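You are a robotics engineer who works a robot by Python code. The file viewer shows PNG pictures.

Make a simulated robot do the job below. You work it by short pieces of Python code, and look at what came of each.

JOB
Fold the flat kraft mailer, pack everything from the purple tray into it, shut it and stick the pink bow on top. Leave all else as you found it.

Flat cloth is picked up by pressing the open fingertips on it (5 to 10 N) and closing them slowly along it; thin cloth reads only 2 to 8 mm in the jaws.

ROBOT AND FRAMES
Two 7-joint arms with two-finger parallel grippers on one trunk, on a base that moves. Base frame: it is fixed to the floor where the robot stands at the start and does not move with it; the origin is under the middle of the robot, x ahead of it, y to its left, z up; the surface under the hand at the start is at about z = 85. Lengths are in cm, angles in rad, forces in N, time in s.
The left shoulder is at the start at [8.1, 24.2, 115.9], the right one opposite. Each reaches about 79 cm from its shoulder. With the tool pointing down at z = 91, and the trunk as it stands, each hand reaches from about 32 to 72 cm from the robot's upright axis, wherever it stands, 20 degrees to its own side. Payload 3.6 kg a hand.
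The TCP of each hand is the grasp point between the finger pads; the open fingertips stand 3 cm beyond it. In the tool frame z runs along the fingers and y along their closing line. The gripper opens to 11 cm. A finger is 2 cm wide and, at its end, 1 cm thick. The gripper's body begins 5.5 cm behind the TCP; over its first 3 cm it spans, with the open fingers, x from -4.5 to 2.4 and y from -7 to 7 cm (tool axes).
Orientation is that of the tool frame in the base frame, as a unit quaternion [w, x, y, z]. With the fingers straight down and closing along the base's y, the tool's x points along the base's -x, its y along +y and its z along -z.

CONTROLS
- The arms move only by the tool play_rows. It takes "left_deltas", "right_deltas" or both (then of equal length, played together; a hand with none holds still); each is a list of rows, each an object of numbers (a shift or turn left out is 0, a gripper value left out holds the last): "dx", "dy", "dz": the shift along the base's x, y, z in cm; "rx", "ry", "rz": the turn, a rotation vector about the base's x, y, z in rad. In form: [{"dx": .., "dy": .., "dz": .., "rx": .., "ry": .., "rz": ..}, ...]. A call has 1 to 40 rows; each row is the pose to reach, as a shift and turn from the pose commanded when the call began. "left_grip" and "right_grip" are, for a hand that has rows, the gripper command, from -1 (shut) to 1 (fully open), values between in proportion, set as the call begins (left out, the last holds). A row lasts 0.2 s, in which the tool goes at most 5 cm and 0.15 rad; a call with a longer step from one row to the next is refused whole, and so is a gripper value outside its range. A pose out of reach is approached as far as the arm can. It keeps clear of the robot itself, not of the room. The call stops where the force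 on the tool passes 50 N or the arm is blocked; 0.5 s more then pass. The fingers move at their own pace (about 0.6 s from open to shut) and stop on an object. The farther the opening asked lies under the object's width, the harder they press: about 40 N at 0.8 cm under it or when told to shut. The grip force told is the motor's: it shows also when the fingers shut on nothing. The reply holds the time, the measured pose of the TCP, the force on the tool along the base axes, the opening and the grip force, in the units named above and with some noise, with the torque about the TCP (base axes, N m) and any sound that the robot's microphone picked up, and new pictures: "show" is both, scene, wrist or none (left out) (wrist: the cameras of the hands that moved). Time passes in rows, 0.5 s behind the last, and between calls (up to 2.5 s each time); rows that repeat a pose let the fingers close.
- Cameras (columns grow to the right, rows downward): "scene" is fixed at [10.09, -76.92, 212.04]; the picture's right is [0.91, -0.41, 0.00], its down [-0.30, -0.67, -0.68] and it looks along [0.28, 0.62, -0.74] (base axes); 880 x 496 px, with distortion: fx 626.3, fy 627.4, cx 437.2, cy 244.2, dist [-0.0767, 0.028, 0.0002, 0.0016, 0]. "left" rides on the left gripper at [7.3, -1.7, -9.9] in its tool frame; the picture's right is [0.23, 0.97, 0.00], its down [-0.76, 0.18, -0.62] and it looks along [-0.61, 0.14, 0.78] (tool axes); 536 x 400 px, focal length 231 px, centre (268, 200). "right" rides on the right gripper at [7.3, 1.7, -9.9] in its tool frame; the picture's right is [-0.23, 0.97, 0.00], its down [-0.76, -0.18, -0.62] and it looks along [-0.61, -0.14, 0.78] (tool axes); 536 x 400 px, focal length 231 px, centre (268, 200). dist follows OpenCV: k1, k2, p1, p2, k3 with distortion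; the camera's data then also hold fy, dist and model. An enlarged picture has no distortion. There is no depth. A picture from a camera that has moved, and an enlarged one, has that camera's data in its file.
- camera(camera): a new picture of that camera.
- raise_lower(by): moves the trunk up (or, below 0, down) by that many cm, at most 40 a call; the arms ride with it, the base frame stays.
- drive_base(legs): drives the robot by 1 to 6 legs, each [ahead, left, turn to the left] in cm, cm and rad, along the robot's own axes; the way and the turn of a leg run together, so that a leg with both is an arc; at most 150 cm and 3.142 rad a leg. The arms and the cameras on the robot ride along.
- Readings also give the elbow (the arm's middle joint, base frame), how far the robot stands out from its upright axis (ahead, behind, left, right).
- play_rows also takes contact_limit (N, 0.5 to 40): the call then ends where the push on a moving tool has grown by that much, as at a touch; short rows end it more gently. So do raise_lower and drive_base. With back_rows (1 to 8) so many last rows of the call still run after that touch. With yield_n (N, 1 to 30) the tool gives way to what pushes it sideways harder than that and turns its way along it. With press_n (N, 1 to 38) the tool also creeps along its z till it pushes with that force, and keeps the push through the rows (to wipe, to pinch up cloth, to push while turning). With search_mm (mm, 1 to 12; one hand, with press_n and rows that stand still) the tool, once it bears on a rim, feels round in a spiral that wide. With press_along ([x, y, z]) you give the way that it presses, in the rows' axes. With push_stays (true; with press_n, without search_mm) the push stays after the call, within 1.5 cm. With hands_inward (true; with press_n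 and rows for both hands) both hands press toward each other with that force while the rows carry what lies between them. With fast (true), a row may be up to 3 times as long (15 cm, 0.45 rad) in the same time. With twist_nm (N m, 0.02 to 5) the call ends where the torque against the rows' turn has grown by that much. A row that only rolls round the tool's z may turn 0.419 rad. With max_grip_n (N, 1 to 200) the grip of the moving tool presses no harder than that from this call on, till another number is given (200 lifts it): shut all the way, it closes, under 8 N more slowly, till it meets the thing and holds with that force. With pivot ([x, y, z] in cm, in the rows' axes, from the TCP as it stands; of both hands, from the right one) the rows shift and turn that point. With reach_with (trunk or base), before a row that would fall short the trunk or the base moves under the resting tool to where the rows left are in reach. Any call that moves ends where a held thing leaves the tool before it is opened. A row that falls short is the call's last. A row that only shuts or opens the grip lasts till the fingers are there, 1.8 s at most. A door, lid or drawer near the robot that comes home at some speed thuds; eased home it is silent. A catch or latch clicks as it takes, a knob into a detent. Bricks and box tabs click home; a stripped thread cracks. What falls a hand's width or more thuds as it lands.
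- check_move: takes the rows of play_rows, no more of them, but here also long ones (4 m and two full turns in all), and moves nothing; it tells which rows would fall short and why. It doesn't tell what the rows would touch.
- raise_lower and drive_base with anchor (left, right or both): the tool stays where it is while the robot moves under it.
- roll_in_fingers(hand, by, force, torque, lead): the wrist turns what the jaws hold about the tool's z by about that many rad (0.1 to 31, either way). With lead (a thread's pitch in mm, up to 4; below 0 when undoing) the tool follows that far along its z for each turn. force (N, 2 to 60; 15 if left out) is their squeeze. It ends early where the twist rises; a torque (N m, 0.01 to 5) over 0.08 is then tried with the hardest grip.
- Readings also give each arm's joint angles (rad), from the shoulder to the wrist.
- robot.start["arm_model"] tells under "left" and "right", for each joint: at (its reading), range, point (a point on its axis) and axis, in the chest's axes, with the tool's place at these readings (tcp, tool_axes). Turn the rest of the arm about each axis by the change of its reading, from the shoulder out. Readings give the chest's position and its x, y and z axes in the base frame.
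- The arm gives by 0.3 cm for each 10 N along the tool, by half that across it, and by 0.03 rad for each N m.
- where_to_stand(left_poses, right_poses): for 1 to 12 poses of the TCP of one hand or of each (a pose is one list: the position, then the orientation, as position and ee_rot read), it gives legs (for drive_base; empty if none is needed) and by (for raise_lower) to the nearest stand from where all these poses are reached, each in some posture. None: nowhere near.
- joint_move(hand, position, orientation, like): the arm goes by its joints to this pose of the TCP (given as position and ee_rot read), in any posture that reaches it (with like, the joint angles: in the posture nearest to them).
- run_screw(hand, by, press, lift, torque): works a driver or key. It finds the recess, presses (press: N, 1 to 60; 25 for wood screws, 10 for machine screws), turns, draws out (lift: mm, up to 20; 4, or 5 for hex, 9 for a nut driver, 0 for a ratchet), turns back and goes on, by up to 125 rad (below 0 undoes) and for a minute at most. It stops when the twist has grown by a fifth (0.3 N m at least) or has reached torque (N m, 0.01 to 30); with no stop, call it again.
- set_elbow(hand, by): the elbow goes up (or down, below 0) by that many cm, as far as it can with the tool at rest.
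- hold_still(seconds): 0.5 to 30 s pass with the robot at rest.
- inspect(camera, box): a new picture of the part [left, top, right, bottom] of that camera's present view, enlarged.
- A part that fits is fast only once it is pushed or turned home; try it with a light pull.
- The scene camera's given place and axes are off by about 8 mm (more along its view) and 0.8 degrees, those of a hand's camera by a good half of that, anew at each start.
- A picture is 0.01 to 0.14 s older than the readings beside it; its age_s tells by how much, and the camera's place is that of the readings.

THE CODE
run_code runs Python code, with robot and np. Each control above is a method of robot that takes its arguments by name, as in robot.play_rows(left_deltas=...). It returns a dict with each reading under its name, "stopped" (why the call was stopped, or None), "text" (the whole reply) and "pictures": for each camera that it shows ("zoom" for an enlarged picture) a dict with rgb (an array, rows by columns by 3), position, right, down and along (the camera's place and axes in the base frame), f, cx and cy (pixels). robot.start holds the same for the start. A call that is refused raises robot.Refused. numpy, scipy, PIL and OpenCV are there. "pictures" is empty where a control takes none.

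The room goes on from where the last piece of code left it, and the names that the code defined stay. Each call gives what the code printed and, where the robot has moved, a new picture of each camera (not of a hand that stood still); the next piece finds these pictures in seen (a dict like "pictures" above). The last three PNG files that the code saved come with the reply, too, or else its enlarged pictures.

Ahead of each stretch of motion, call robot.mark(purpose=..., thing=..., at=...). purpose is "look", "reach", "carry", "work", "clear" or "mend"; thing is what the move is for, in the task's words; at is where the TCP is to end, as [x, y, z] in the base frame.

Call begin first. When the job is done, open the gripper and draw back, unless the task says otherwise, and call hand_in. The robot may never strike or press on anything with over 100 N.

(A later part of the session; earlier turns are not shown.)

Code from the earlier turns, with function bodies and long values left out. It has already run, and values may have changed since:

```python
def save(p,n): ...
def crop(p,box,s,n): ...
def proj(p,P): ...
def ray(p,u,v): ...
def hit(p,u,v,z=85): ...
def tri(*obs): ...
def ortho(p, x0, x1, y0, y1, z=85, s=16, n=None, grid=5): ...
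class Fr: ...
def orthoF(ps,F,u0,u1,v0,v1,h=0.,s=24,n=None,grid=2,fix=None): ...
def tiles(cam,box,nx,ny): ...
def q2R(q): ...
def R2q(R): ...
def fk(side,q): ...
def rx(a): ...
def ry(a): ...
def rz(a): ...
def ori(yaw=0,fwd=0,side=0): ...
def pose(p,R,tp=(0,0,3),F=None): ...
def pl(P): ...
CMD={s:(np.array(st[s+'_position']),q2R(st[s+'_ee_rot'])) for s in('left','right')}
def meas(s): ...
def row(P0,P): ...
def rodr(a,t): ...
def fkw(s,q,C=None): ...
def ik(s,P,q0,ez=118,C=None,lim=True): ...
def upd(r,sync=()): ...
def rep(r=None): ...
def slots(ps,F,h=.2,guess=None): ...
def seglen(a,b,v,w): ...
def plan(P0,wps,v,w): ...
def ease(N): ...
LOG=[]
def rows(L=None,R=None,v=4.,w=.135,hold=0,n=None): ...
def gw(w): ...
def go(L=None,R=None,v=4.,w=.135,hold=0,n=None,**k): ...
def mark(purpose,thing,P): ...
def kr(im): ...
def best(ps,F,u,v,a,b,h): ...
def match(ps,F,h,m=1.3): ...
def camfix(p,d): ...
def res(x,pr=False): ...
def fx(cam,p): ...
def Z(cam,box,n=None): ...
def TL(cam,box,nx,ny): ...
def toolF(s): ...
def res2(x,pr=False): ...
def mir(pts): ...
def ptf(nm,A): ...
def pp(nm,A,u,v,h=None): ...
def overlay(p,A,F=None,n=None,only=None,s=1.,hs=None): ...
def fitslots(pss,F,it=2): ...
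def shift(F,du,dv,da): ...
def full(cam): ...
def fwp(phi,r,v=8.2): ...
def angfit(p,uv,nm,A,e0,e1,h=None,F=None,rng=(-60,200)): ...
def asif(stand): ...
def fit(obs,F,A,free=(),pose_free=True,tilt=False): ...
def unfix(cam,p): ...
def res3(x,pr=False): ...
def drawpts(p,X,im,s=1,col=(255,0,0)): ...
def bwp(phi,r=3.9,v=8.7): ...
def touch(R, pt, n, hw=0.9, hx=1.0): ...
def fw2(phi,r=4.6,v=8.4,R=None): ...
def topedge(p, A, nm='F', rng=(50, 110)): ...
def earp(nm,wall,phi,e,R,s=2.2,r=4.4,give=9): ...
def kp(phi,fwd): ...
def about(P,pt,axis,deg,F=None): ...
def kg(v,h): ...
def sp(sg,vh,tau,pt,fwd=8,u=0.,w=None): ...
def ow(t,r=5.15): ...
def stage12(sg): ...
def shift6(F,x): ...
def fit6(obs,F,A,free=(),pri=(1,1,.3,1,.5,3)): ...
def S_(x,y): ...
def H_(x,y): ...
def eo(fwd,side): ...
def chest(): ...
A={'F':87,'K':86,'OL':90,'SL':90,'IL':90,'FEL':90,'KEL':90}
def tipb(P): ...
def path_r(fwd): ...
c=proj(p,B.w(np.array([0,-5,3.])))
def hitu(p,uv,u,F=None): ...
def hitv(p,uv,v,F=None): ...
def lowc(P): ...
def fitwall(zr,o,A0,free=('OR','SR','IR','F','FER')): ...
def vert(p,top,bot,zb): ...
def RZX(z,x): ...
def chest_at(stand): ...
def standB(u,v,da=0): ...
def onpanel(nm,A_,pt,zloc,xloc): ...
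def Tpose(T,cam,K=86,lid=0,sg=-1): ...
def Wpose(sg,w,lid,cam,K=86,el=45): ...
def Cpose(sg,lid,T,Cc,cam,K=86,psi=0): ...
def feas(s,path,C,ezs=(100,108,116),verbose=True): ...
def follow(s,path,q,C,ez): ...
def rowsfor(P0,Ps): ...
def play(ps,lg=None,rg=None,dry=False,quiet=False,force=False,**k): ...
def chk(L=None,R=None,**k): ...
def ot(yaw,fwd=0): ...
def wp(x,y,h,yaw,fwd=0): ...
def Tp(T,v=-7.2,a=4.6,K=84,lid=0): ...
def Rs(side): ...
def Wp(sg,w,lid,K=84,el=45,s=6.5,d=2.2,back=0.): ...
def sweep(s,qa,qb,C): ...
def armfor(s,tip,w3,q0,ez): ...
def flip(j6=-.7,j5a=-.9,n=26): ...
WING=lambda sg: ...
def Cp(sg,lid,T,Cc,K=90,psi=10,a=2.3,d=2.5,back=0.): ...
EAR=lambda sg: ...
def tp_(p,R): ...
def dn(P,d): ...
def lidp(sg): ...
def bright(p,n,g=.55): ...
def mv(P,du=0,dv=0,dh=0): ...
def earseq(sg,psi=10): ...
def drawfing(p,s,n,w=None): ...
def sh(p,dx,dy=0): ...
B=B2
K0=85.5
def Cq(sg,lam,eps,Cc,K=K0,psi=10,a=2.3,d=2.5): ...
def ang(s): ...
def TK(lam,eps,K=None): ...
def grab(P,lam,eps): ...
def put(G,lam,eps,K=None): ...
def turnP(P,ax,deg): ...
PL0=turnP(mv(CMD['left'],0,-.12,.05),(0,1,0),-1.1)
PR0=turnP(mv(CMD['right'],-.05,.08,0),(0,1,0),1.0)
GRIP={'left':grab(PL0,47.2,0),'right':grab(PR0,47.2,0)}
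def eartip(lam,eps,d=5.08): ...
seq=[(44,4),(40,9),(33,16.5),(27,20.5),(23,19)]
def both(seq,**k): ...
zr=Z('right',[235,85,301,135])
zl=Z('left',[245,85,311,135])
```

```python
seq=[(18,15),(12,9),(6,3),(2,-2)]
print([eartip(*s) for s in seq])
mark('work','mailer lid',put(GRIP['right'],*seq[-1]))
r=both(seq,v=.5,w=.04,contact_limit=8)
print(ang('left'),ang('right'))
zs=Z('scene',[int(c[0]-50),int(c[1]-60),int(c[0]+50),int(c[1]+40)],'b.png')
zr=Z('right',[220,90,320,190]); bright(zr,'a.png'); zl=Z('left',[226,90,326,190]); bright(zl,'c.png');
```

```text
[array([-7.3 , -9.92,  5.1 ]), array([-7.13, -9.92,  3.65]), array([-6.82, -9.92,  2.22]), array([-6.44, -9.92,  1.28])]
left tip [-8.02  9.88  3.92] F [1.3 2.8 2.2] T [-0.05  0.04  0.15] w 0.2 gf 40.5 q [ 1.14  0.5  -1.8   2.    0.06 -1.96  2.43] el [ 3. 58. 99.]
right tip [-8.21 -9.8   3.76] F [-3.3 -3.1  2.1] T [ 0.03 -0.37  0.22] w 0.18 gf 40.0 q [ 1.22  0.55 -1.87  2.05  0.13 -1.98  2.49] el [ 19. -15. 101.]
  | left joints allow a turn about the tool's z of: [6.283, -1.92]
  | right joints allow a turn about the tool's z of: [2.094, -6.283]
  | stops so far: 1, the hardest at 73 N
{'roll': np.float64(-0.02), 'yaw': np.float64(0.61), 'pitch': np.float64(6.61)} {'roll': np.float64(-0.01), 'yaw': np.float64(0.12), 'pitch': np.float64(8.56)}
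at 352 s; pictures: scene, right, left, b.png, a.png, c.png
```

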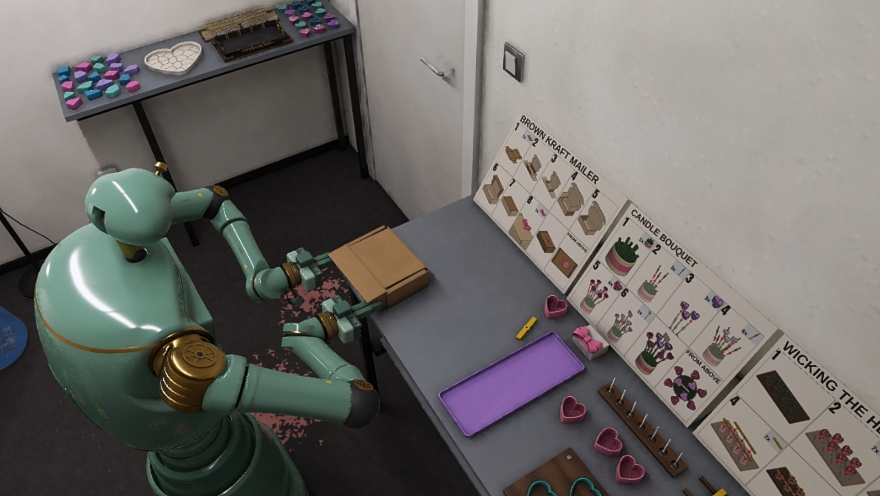

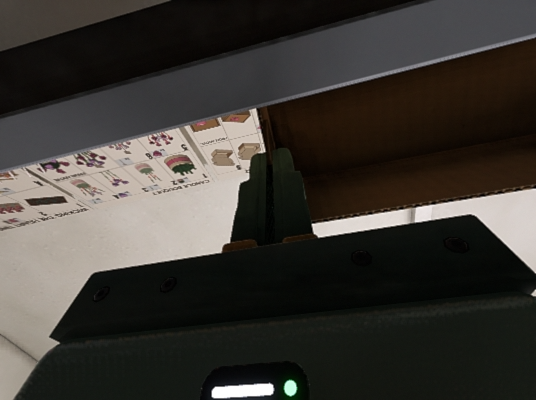

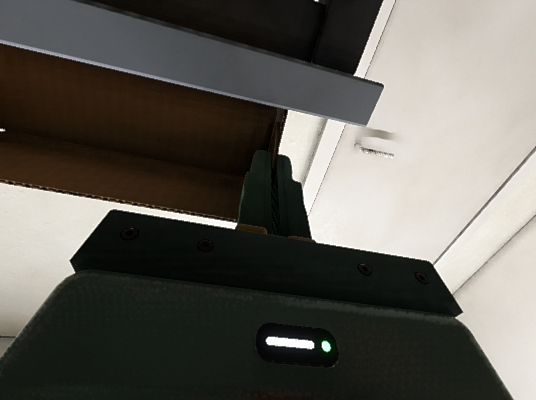

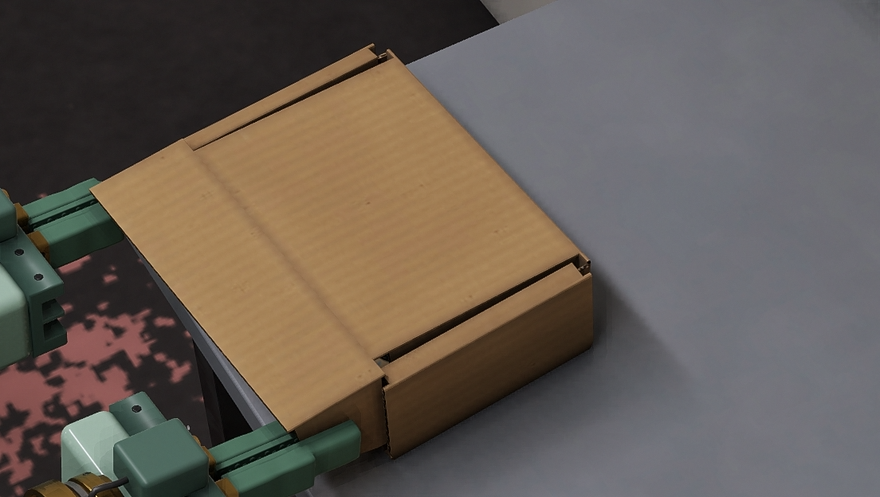

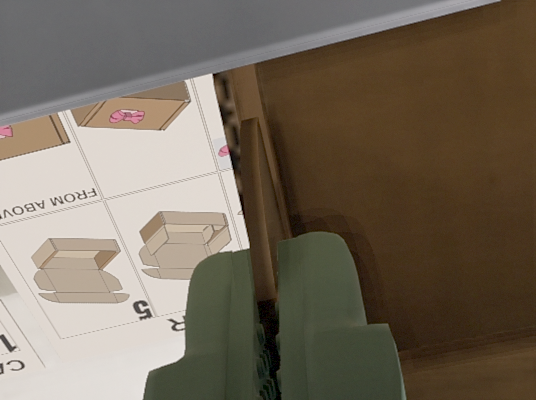

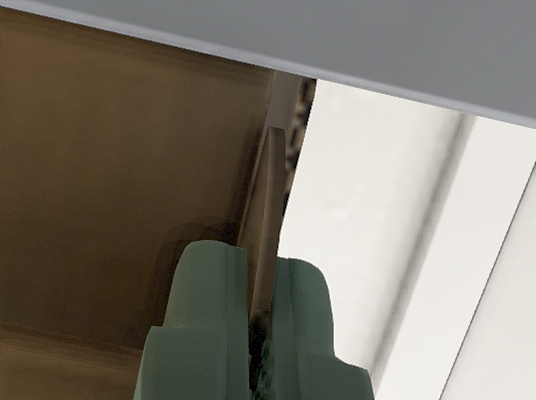

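```python
seq=[(1.5,-8),(1.6,-14),(1.9,-19)]
print([eartip(*s) for s in seq])
mark('work','front flap of the mailer lid',put(GRIP['right'],*seq[-1]))
r=both(seq,v=.4,w=.04,contact_limit=8)
print(ang('left'),ang('right'))
zs=Z('scene',[int(c[0]-50),int(c[1]-60),int(c[0]+50),int(c[1]+40)],'b.png')
zr=Z('right',[220,90,320,190]); bright(zr,'a.png'); zl=Z('left',[226,90,326,190]); bright(zl,'c.png');
```

```text
[array([-5.9 , -9.92,  1.15]), array([-5.37, -9.92,  1.21]), array([-4.92, -9.92,  1.35])]
left tip [-7.3   9.8   3.38] F [3.  2.7 1.8] T [-0.04  0.1   0.21] w 0.2 gf 40.3 q [ 1.09  0.43 -1.9   1.74 -0.23 -2.02  2.64] el [ 3. 56. 98.]
right tip [-7.41 -9.96  3.21] F [-1.7 -3.8 -0.7] T [-0.01 -0.12  0.09] w 0.18 gf 39.7 q [ 1.13  0.48 -1.95  1.8  -0.18 -2.04  2.68] el [ 17. -13.  99.]
  | left joints allow a turn about the tool's z of: [6.283, -1.047]
  | right joints allow a turn about the tool's z of: [1.222, -6.283]
  | stops so far: 1, the hardest at 73 N
{'roll': np.float64(-0.01), 'yaw': np.float64(0.3), 'pitch': np.float64(-10.2)} {'roll': np.float64(0.06), 'yaw': np.float64(0.13), 'pitch': np.float64(-8.08)}
at 354 s; pictures: scene, right, left, b.png, a.png, c.png
```

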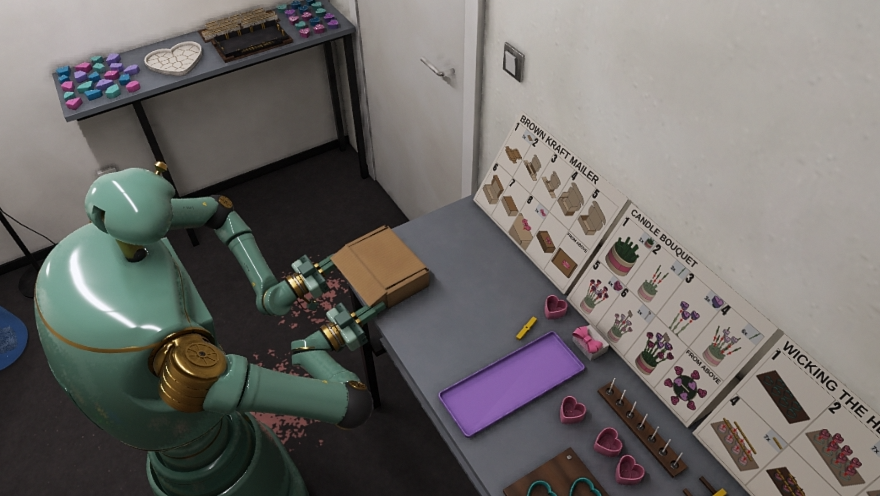

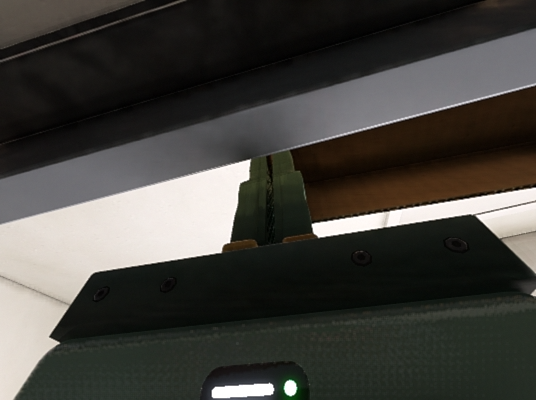

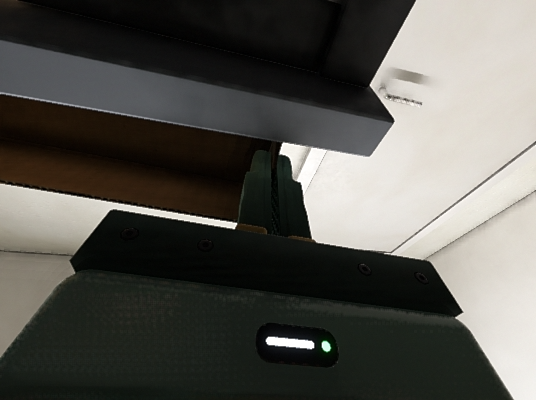

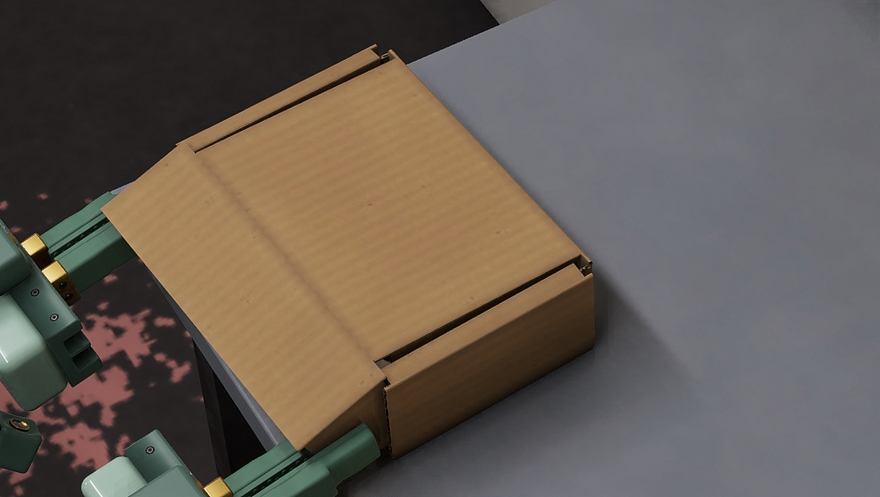

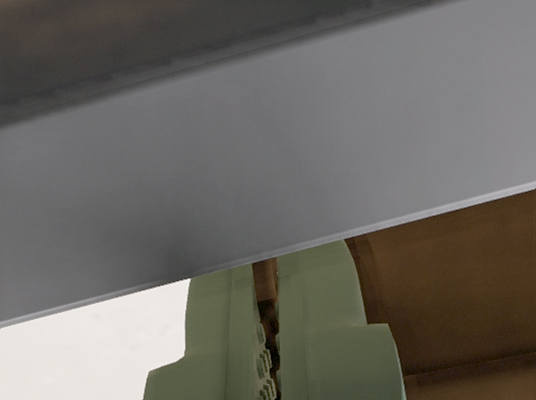

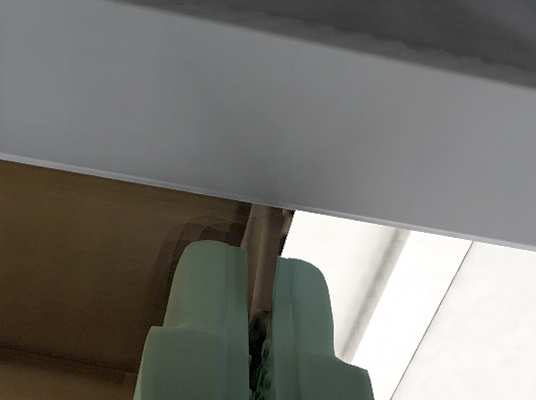

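```python
P=CMD['left']
RP=ori(0,42,0)
W=[(P[0]-5.0*P[1][:,2]+np.array([0,0,.5]),P[1]),tp_((-14,9,6),B.R@ori(0,88,0)),tp_((-12,6.5,9.3),B.R@ori(0,68,0)),tp_((-6.5,3.5,9.3),B.R@ori(0,48,0)),pose((-4.3,2.5,7.6),RP)]
mark('reach','top of the mailer lid',W[-1])
a=[P]+rows(L=W,v=2.4,w=.14)['left']
r=play({'left':a},lg=1.5)
zs=Z('scene',[int(c[0]-50),int(c[1]-60),int(c[0]+50),int(c[1]+40)],'b.png')
```

```text
left tip [-4.18  2.21  7.66] F [ 1.1 -0.5  0.5] T [ 0.02 -0.02  0.02] w 1.5 gf 0.1 q [ 1.18  0.21 -1.17  1.79  1.06 -2.1   1.91] el [  8.  50. 101.]
right tip [-7.28 -9.83  3.24] F [-0.3  0.1  0.5] T [-0.08 -0.03  0.01] w 0.18 gf 39.8 q [ 1.14  0.48 -1.95  1.8  -0.18 -2.04  2.67] el [ 18. -13.  99.]
  | left joints allow a turn about the tool's z of: [5.236, -1.745]
  | stops so far: 1, the hardest at 73 N
at 357 s; pictures: scene, left, b.png
```

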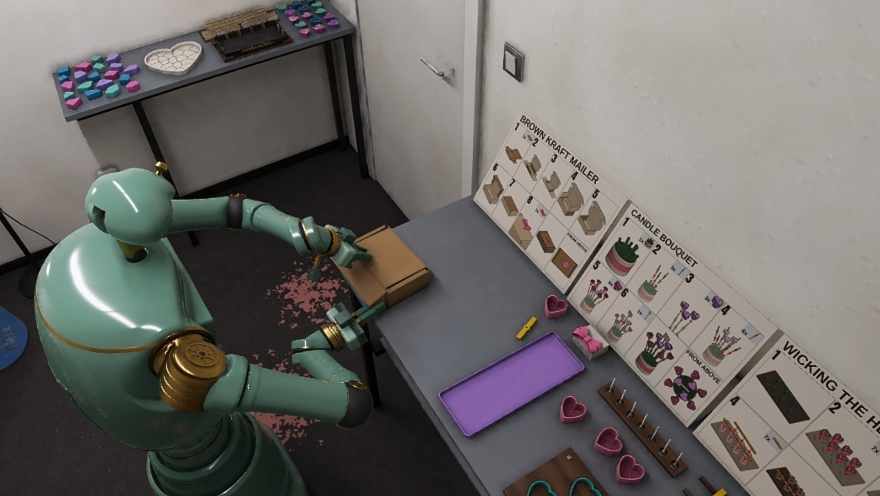

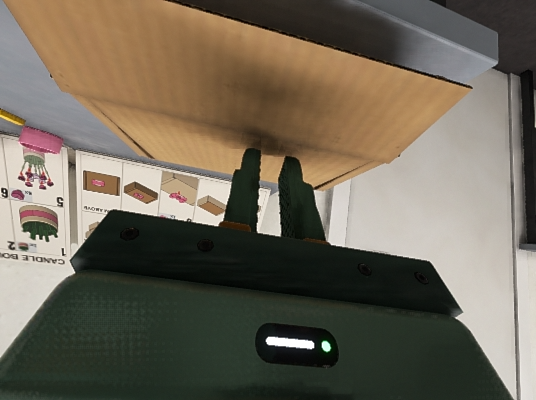

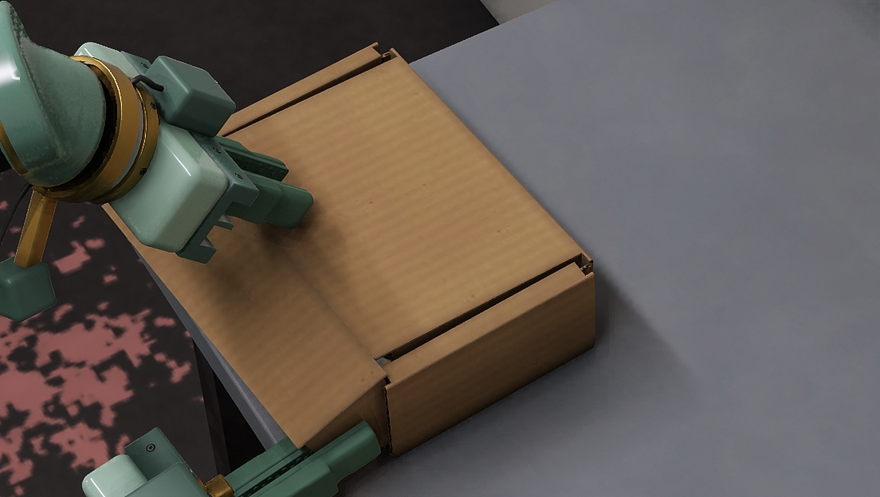

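```python
mark('work','top of the mailer lid (hold it down)',mv(CMD['left'],0,0,-.7))
r=play({'left':[CMD['left']]*5},press_n=8,press_along=[0,0,-1],push_stays=True)
P=CMD['right']
RO=(P[0]-5.3*P[1][:,2]+np.array([0,0,.5]),P[1])
mark('clear','right ear of the lid flap',RO)
a=[P]+rows(R=[RO],v=1.2)['right']
r=play({'right':a},rg=1.3)
zs=Z('scene',[int(c[0]-50),int(c[1]-60),int(c[0]+50),int(c[1]+40)],'b.png')
pl_=full('left'); bright(pl_,'c.png',.7);
```

```text
left tip [-4.15  2.26  7.05] F [ 1.1 -1.8  7.2] T [-0.04 -0.08 -0.05] w 1.5 gf 0.1 q [ 1.17  0.22 -1.18  1.79  1.03 -2.08  1.91] el [  8.  50. 101.]
right tip [-7.35 -9.88  2.98] F [1.  0.9 0. ] T [-0.1   0.1   0.04] w 0.18 gf 39.7 q [ 1.14  0.48 -1.95  1.81 -0.17 -2.04  2.67] el [ 18. -13.  99.]
  | left joints allow a turn about the tool's z of: [5.236, -1.745]
  | stops so far: 1, the hardest at 73 N
left tip [-4.17  2.28  7.03] F [ 1.8 -1.7  7. ] T [-0.06 -0.16 -0.04] w 1.5 gf 0.1 q [ 1.17  0.22 -1.18  1.79  1.02 -2.07  1.9 ] el [  8.  50. 100.]
right tip [-12.59  -9.84   2.87] F [ 1.3 -0.7 -0.7] T [-0.01 -0.02  0.02] w 1.32 gf 0.1 q [ 1.03  0.51 -1.94  1.92 -0.21 -2.17  2.66] el [ 16. -15.  97.]
  | right joints allow a turn about the tool's z of: [1.047, -6.283]
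  | stops so far: 1, the hardest at 73 N
at 361 s; pictures: scene, right, left, b.png, c.png
```

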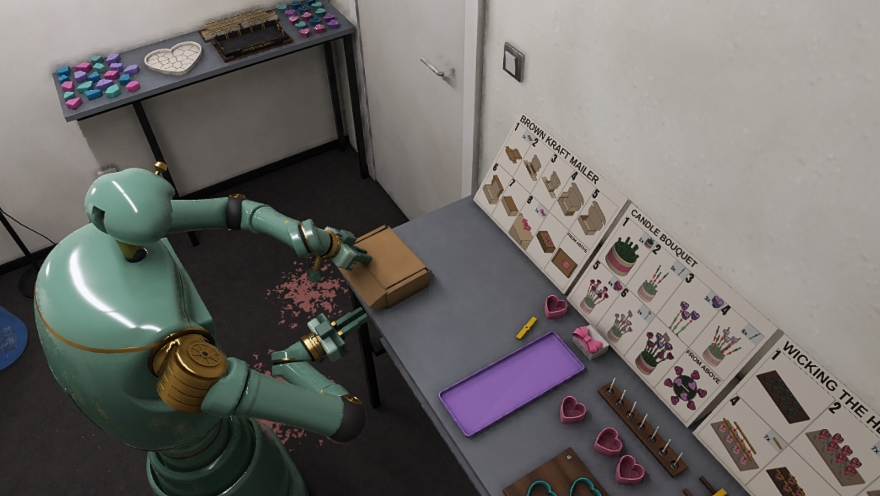

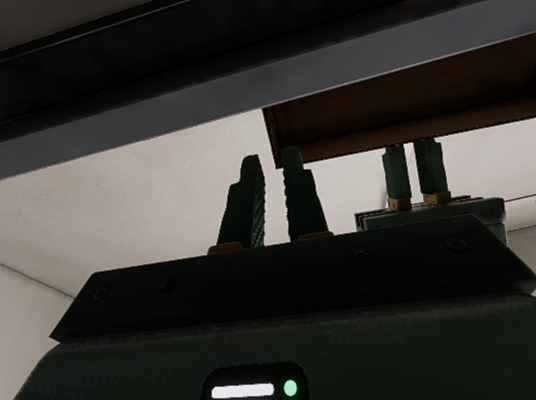

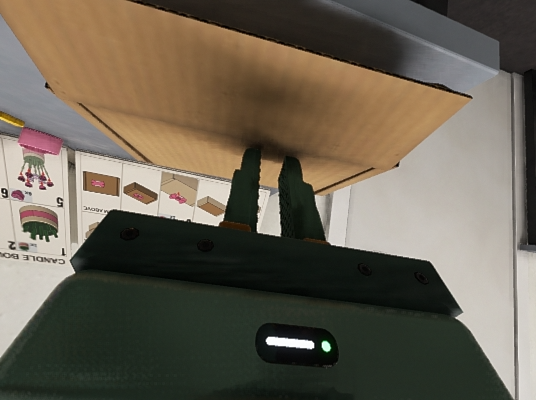

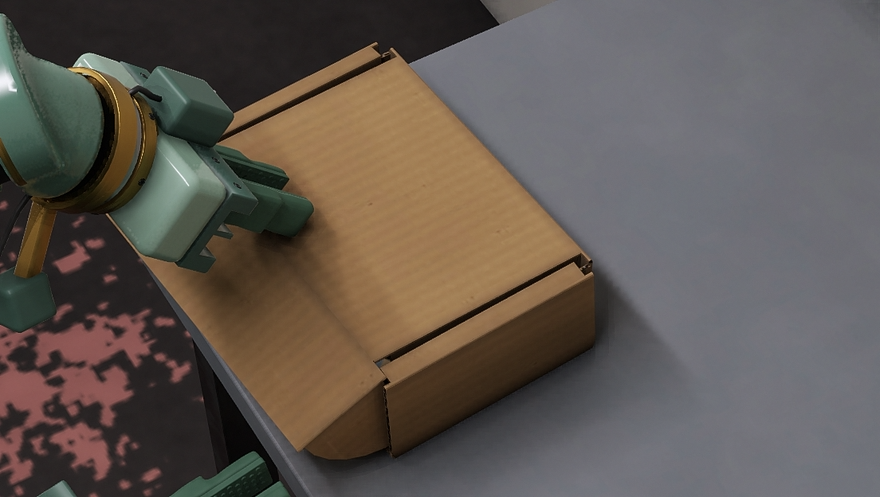

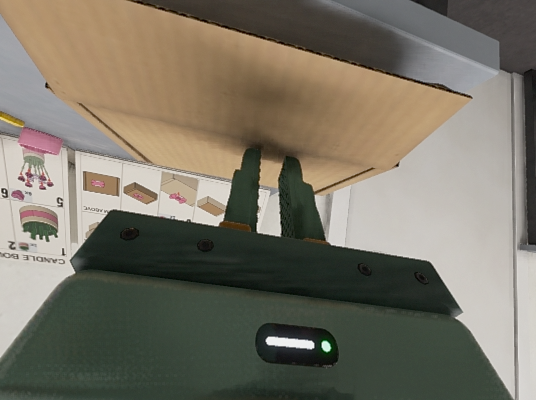

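```python
def tk(eps,a=4.5,v=-6.,pitch=3):
    f=np.clip((-eps-21)/60,0,1); hg=np.array([-5.9-.45*f,6.22-.22*f]); e=np.radians(eps)
    p=hg+a*np.array([-np.cos(e),np.sin(e)])+.15*np.array([np.sin(e),np.cos(e)])
    return pose((p[0],v,p[1]+1.0),ori(0,90-pitch,0))
A1=[pose((-13,-8.5,5),ori(0,93,0)),pose((-12.4,-6.5,6.6),ori(0,88,0)),mv(tk(-21),-.1,0,.7)]
PU=[tk(e) for e in(-21,-30,-40,-50,-60,-70)]+[tk(-80,pitch=1.5),tk(-88,pitch=0),mv(tk(-90,pitch=0),.35)]
print([tipb(P) for P in PU]); print(chk(R=A1+PU))
mark('reach','front flap of the mailer lid',A1[-1])
r=go(R=A1,v=1.8,quiet=True)
mark('work','front flap of the mailer lid',PU[-1])
r=go(R=PU,v=.5,contact_limit=8)
zs=Z('scene',[int(c[0]-50),int(c[1]-60),int(c[0]+50),int(c[1]+40)],'b.png')
pl_=full('left'); bright(pl_,'c.png',.7);
```

```text
[array([-10.15,  -6.  ,   5.75]), array([-9.94, -6.  ,  5.07]), array([-9.59, -6.  ,  4.37]), array([-9.12, -6.  ,  3.76]), array([-8.57, -6.  ,  3.25]), array([-7.95, -6.  ,  2.86]), array([-7.27, -6.  ,  2.6 ]), array([-6.66, -6.  ,  2.51]), array([-6.15, -6.  ,  2.5 ])]
every row is in reach
STOPPED: stopped in row 7 (right hand): the force on the tool changed by as much as was asked; the commanded pose now lies on the row's line, as far along as the tool got
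left tip [-4.14  2.46  7.39] F [-3.1  0.8 11.1] T [ 0.01 -0.13 -0.03] w 1.5 gf 0.0 q [ 1.17  0.21 -1.18  1.79  1.03 -2.09  1.91] el [  8.  50. 100.]
right tip [-9.76 -6.03  4.69] F [ 0.6  0.2 -0.5] T [-0.01 -0.01 -0.01] w 1.32 gf 0.0 q [ 1.11  0.44 -1.82  1.98  0.04 -2.08  2.48] el [ 17. -12.  98.]
  | right joints allow a turn about the tool's z of: [1.745, -6.283]
  | stops so far: 1, the hardest at 73 N
  | stopped in row 7 (right hand): the force on the tool changed by as much as was asked; the commanded pose now lies on the row's line, as far along as the tool got
at 365 s; pictures: scene, right, b.png, c.png
```

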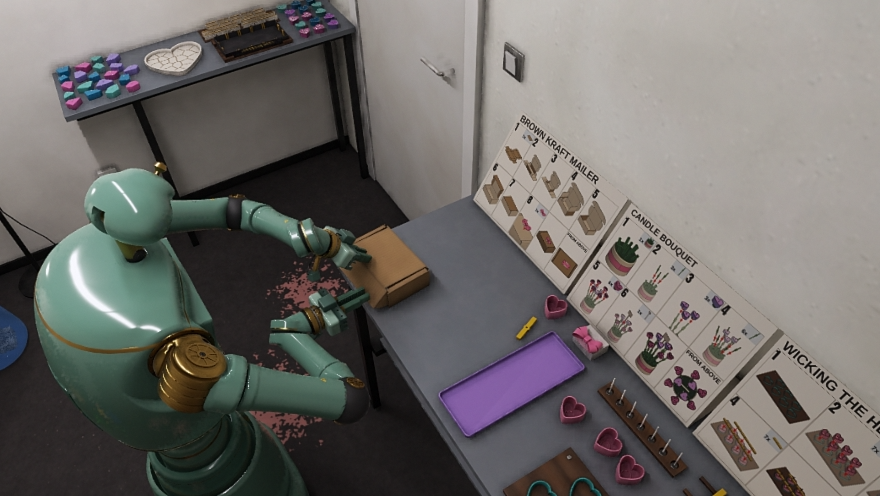

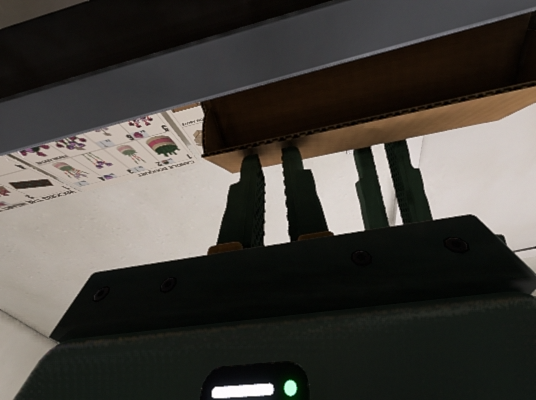

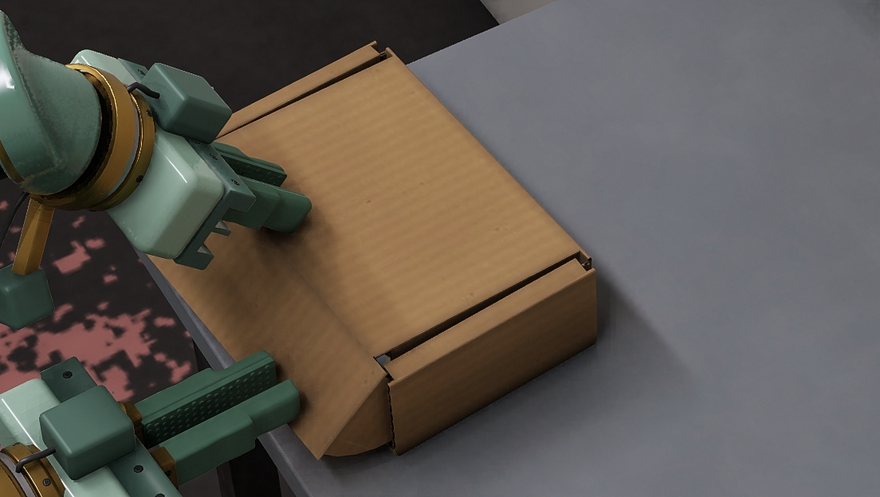

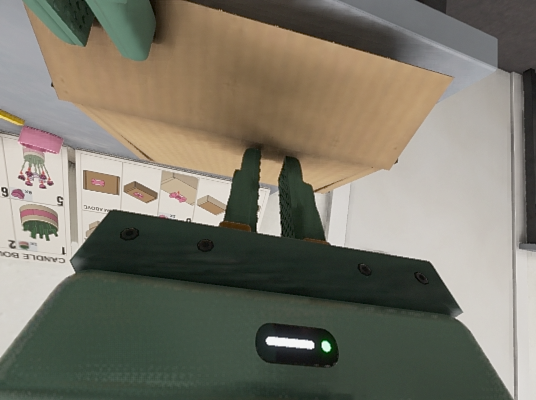

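```python
print(LOG[-1][:900])
r=go(R=PU[2:6],v=.4,contact_limit=14)
zs=Z('scene',[int(c[0]-50),int(c[1]-60),int(c[0]+50),int(c[1]+40)],'b.png')
pl_=full('left'); bright(pl_,'c.png',.7);
```

```text
time_s: 364.8
left_position: [33.5, 28.69, 94.6]
left_ee_rot: [0.361, -0.095, 0.927, 0.037]
left_contact_force: [-3.2, 0.2, 11.1]
left_still pressing with: 8
left_torque: [0.04, -0.12, -0.03]
left_grip_width: 1.5
left_finger_force: 0.0
left_joint angles: [1.171, 0.213, -1.175, 1.792, 1.033, -2.087, 1.909]
left_elbow: [7.8, 50.45, 100.11]
right_position: [28.77, 19.03, 89.85]
right_ee_rot: [0.685, -0.074, 0.722, 0.072]
right_contact_force: [0.6, 0.3, -0.5]
right_torque: [-0.01, -0.01, -0.01]
right_grip_width: 1.32
right_finger_force: 0.0
right_joint angles: [1.11, 0.435, -1.815, 1.983, 0.04, -2.08, 2.475]
right_elbow: [17.38, -11.77, 98.27]
right joints allow a turn about the tool's z of: [1.745, -6.283]
trunk travel left (down, up): [-27.7, 48.6]
robot x, y, heading: [-20.58, 16.0, 0.204]
stands out: [58.2, 31.8, 34.2, 41.1]
chest position: [-14.64, 16.91, 116.5]
chest axes: [[0.9644, 0.
left tip [-4.13  2.53  7.35] F [0.2 0.8 7.3] T [ 0.04 -0.03  0.02] w 1.5 gf 0.0 q [ 1.17  0.21 -1.17  1.79  1.03 -2.09  1.91] el [  8.  50. 100.]
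right tip [-8.02 -5.91  3.13] F [-2.2 -0.6  5.3] T [ 0.07 -0.11 -0.02] w 1.31 gf 0.0 q [ 1.12  0.42 -1.83  1.89  0.   -2.    2.49] el [ 18. -12.  98.]
  | right joints allow a turn about the tool's z of: [1.745, -6.283]
  | stops so far: 1, the hardest at 73 N
at 367 s; pictures: scene, right, b.png, c.png
```

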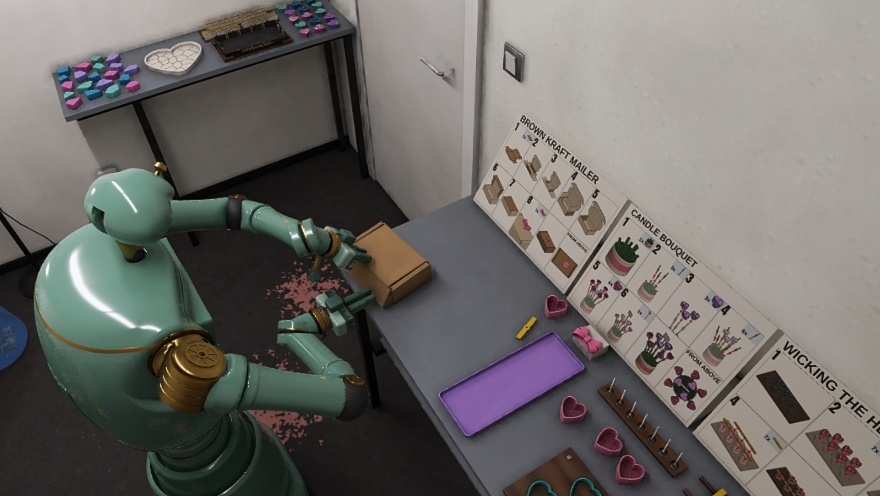

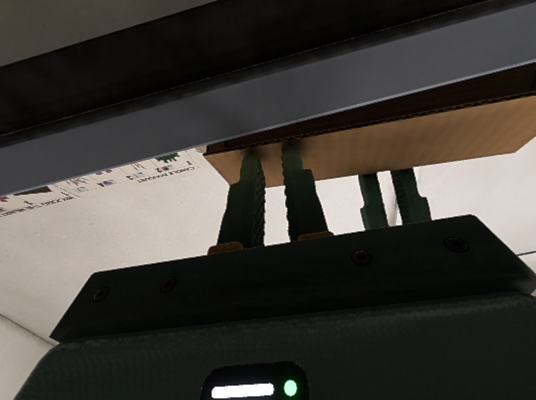

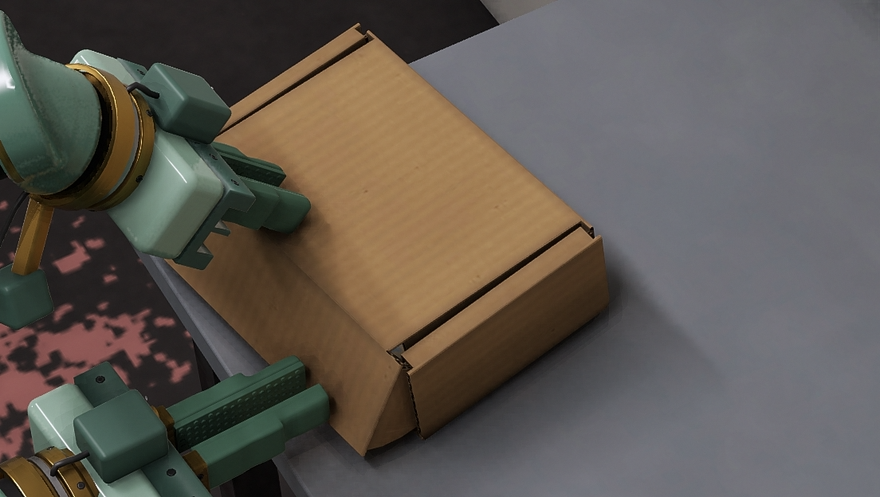

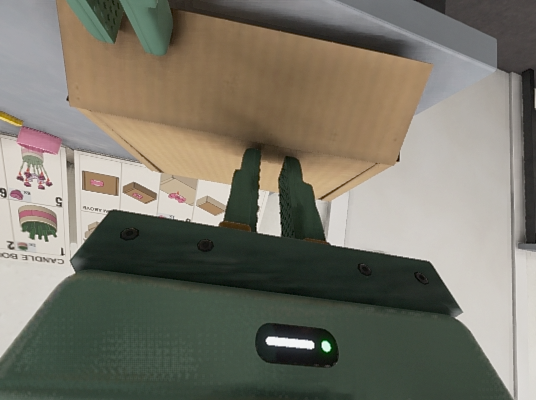

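```python
mark('mend','mailer (let it settle)',mv(tk(-45),-.4,0,.4))
r=go(R=[tk(-60),tk(-50),mv(tk(-45),-.4,0,.4)],v=.5)
zs=Z('scene',[int(c[0]-50),int(c[1]-60),int(c[0]+50),int(c[1]+40)],'b.png')
A.update(K=90,lid=88,T=52,CL=90,CR=90)
overlay(zs,A,n='a.png',only=['lid','T','CR','OR','SR','SL'],hs=((0,(0,255,255)),));
```

```text
left tip [-4.14  2.3   6.84] F [1.7 1.7 6.9] T [ 0.06 -0.14  0.07] w 1.5 gf 0.0 q [ 1.17  0.21 -1.18  1.79  1.02 -2.08  1.9 ] el [  8.  51. 100.]
right tip [-9.81 -5.97  4.42] F [0.9 0.3 0.3] T [-0.01 -0.02  0.  ] w 1.32 gf 0.0 q [ 1.1   0.43 -1.81  1.98  0.04 -2.08  2.47] el [ 17. -12.  98.]
  | right joints allow a turn about the tool's z of: [1.745, -6.283]
  | stops so far: 1, the hardest at 73 N
at 369 s; pictures: scene, right, b.png, a.png
```

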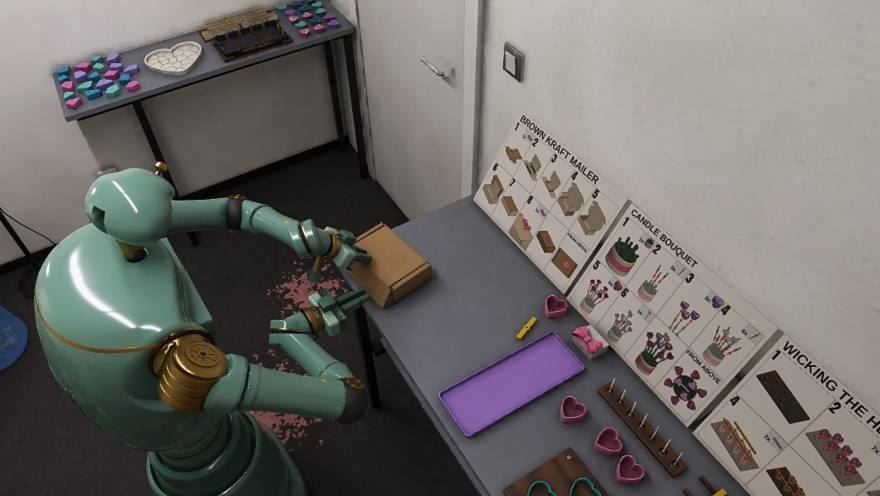

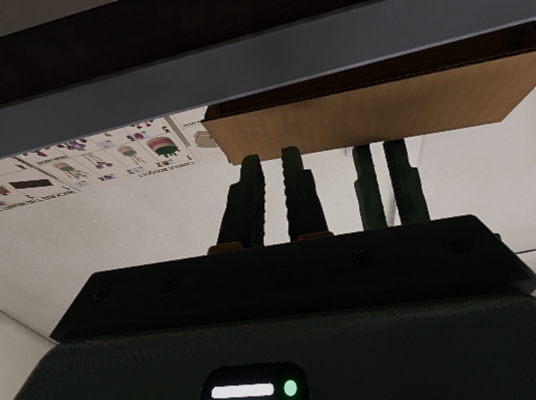

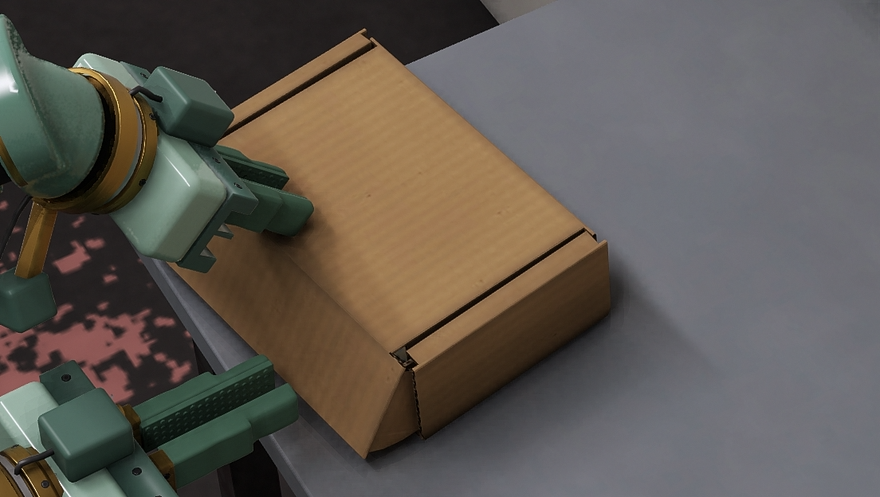

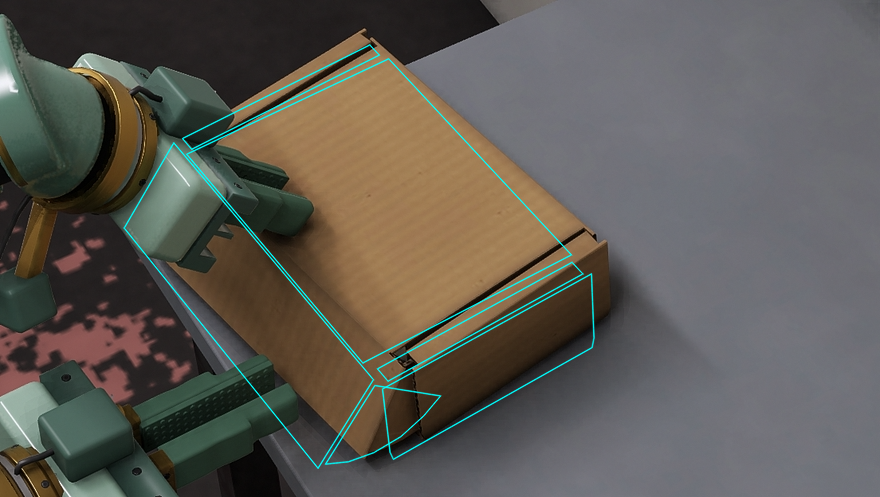

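```python
pl_=full('left')
obs=[(zs,(422,437),'OR',(-6.19,-10.2,0)),(zs,(610,314),'OR',(6.19,-10.2,0)),(zs,(608,241),'OR',(6.33,-16.08,0)),(zs,(414,368),'OR',(-6.33,-16.08,0)),(zs,(364,29),'OL',(6.33,16.08,0)),(zs,(367,458),'T',(30.35,-9.85,0)),(zs,(406,370),'T',(24.87,-9.85,0)),(zs,(584,229),'lid',(12,-8.75,0))]
B3,A3=fit(obs,B,A,('T','K','lid'))
overlay(zs,A3,B3,n='a.png',only=['lid','T','CR','OR','SR','SL'],hs=((0,(0,255,255)),));
overlay(pl_,A3,B3,n='b.png',only=['lid','T','SR','SL'],hs=((0,(0,255,255)),),s=1.6);
zc=Z('scene',[375,275,409,310],'c.png')
```

```text
res [ 0.13  0.09 -0.09  0.07  0.    0.02  0.04  0.02  0.03 -0.01 -0.   -0.03
 -0.17  0.05  0.05 -0.22] shift [1.04 0.68 5.2 ] pose [40.92 28.41 85.  ] 16.88 {'T': 59.9, 'K': 90.6, 'lid': 90.0}
at 369 s; pictures: a.png, b.png, c.png
```

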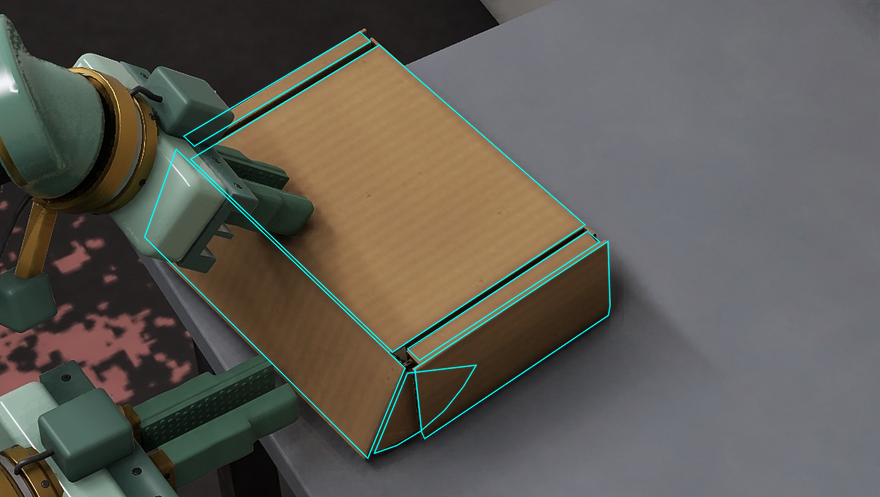

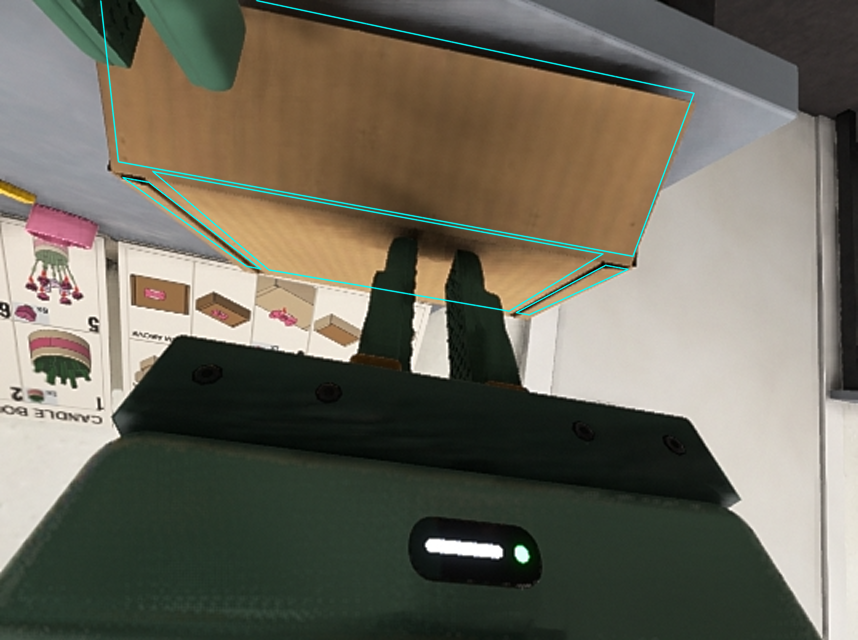

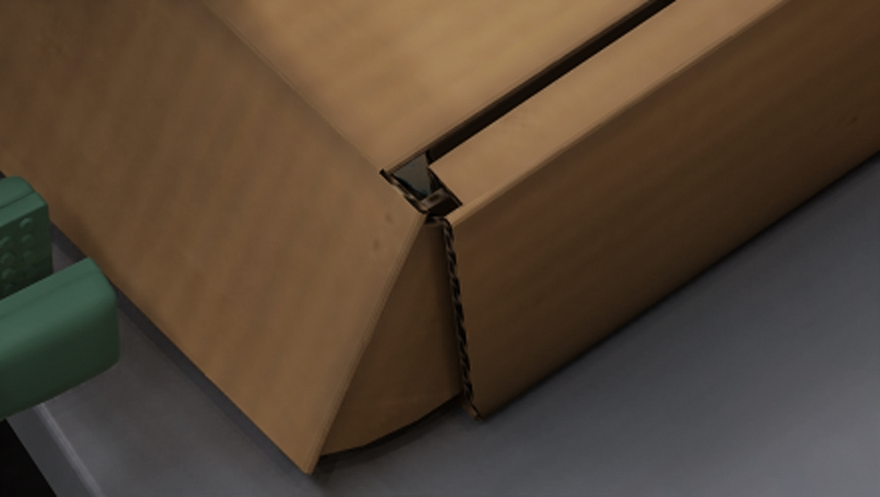

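```python
B=B3; A=A3; CMD['left']=meas('left')
RP=ori(0,42,0)
P=CMD['left']; HL=pose((2.5,1.2,7.15),RP)
def tk2(T,a=4.6,v=-2.5):
    e=np.radians(-T); p=np.array([-6.47,5.96])+a*np.array([-np.cos(e),np.sin(e)])+.15*np.array([np.sin(e),np.cos(e)])
    return pose((p[0],v,p[1]+1.0),ori(0,90,0))
R1=mv(tk2(60),-.7,0,.4)
mark('mend','top of the mailer lid (hold it further back)',HL)
# the left hand's push is released by moving it; its aim is re-read afterwards
r=go(L=[mv(P,.3,0,1.3),pose((1,1.2,8.0),RP),mv(HL,0,0,.35)],R=[R1],v=2.0)
CMD['left']=meas('left')
r=play({'left':[CMD['left']]*6},press_n=15,press_along=[0,0,-1],push_stays=True)
zs=Z('scene',[int(c[0]-50),int(c[1]-60),int(c[0]+50),int(c[1]+40)],'b.png')
overlay(zs,A,n='a.png',only=['lid','T','CR','OR','SR','SL'],hs=((0,(0,255,255)),));
```

```text
left tip [2.45 1.38 7.38] F [-0.7  0.6 -0.8] T [-0.02  0.03 -0.02] w 1.5 gf 0.1 q [ 1.27  0.1  -1.14  1.42  0.96 -1.88  1.74] el [ 10.  47. 103.]
right tip [-9.55 -2.39  3.34] F [0.3 1.1 0.4] T [0.   0.01 0.01] w 1.32 gf 0.0 q [ 1.15  0.35 -1.9   1.84 -0.04 -1.98  2.51] el [18. -9. 99.]
  | left joints allow a turn about the tool's z of: [5.061, -1.92]
  | right joints allow a turn about the tool's z of: [1.571, -6.283]
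  | stops so far: 1, the hardest at 73 N
left tip [2.37 1.21 6.7 ] F [-0.5  1.1 15.1] T [ 0.08 -0.18  0.  ] w 1.5 gf 0.0 q [ 1.26  0.1  -1.16  1.42  0.92 -1.85  1.74] el [ 10.  47. 102.]
right tip [-9.69 -2.4   3.31] F [-0.4  0.1 -0.1] T [ 0.    0.   -0.02] w 1.32 gf 0.0 q [ 1.15  0.35 -1.9   1.84 -0.04 -1.98  2.51] el [18. -9. 98.]
  | left joints allow a turn about the tool's z of: [5.061, -1.92]
  | stops so far: 1, the hardest at 73 N
at 372 s; pictures: scene, right, left, b.png, a.png
```

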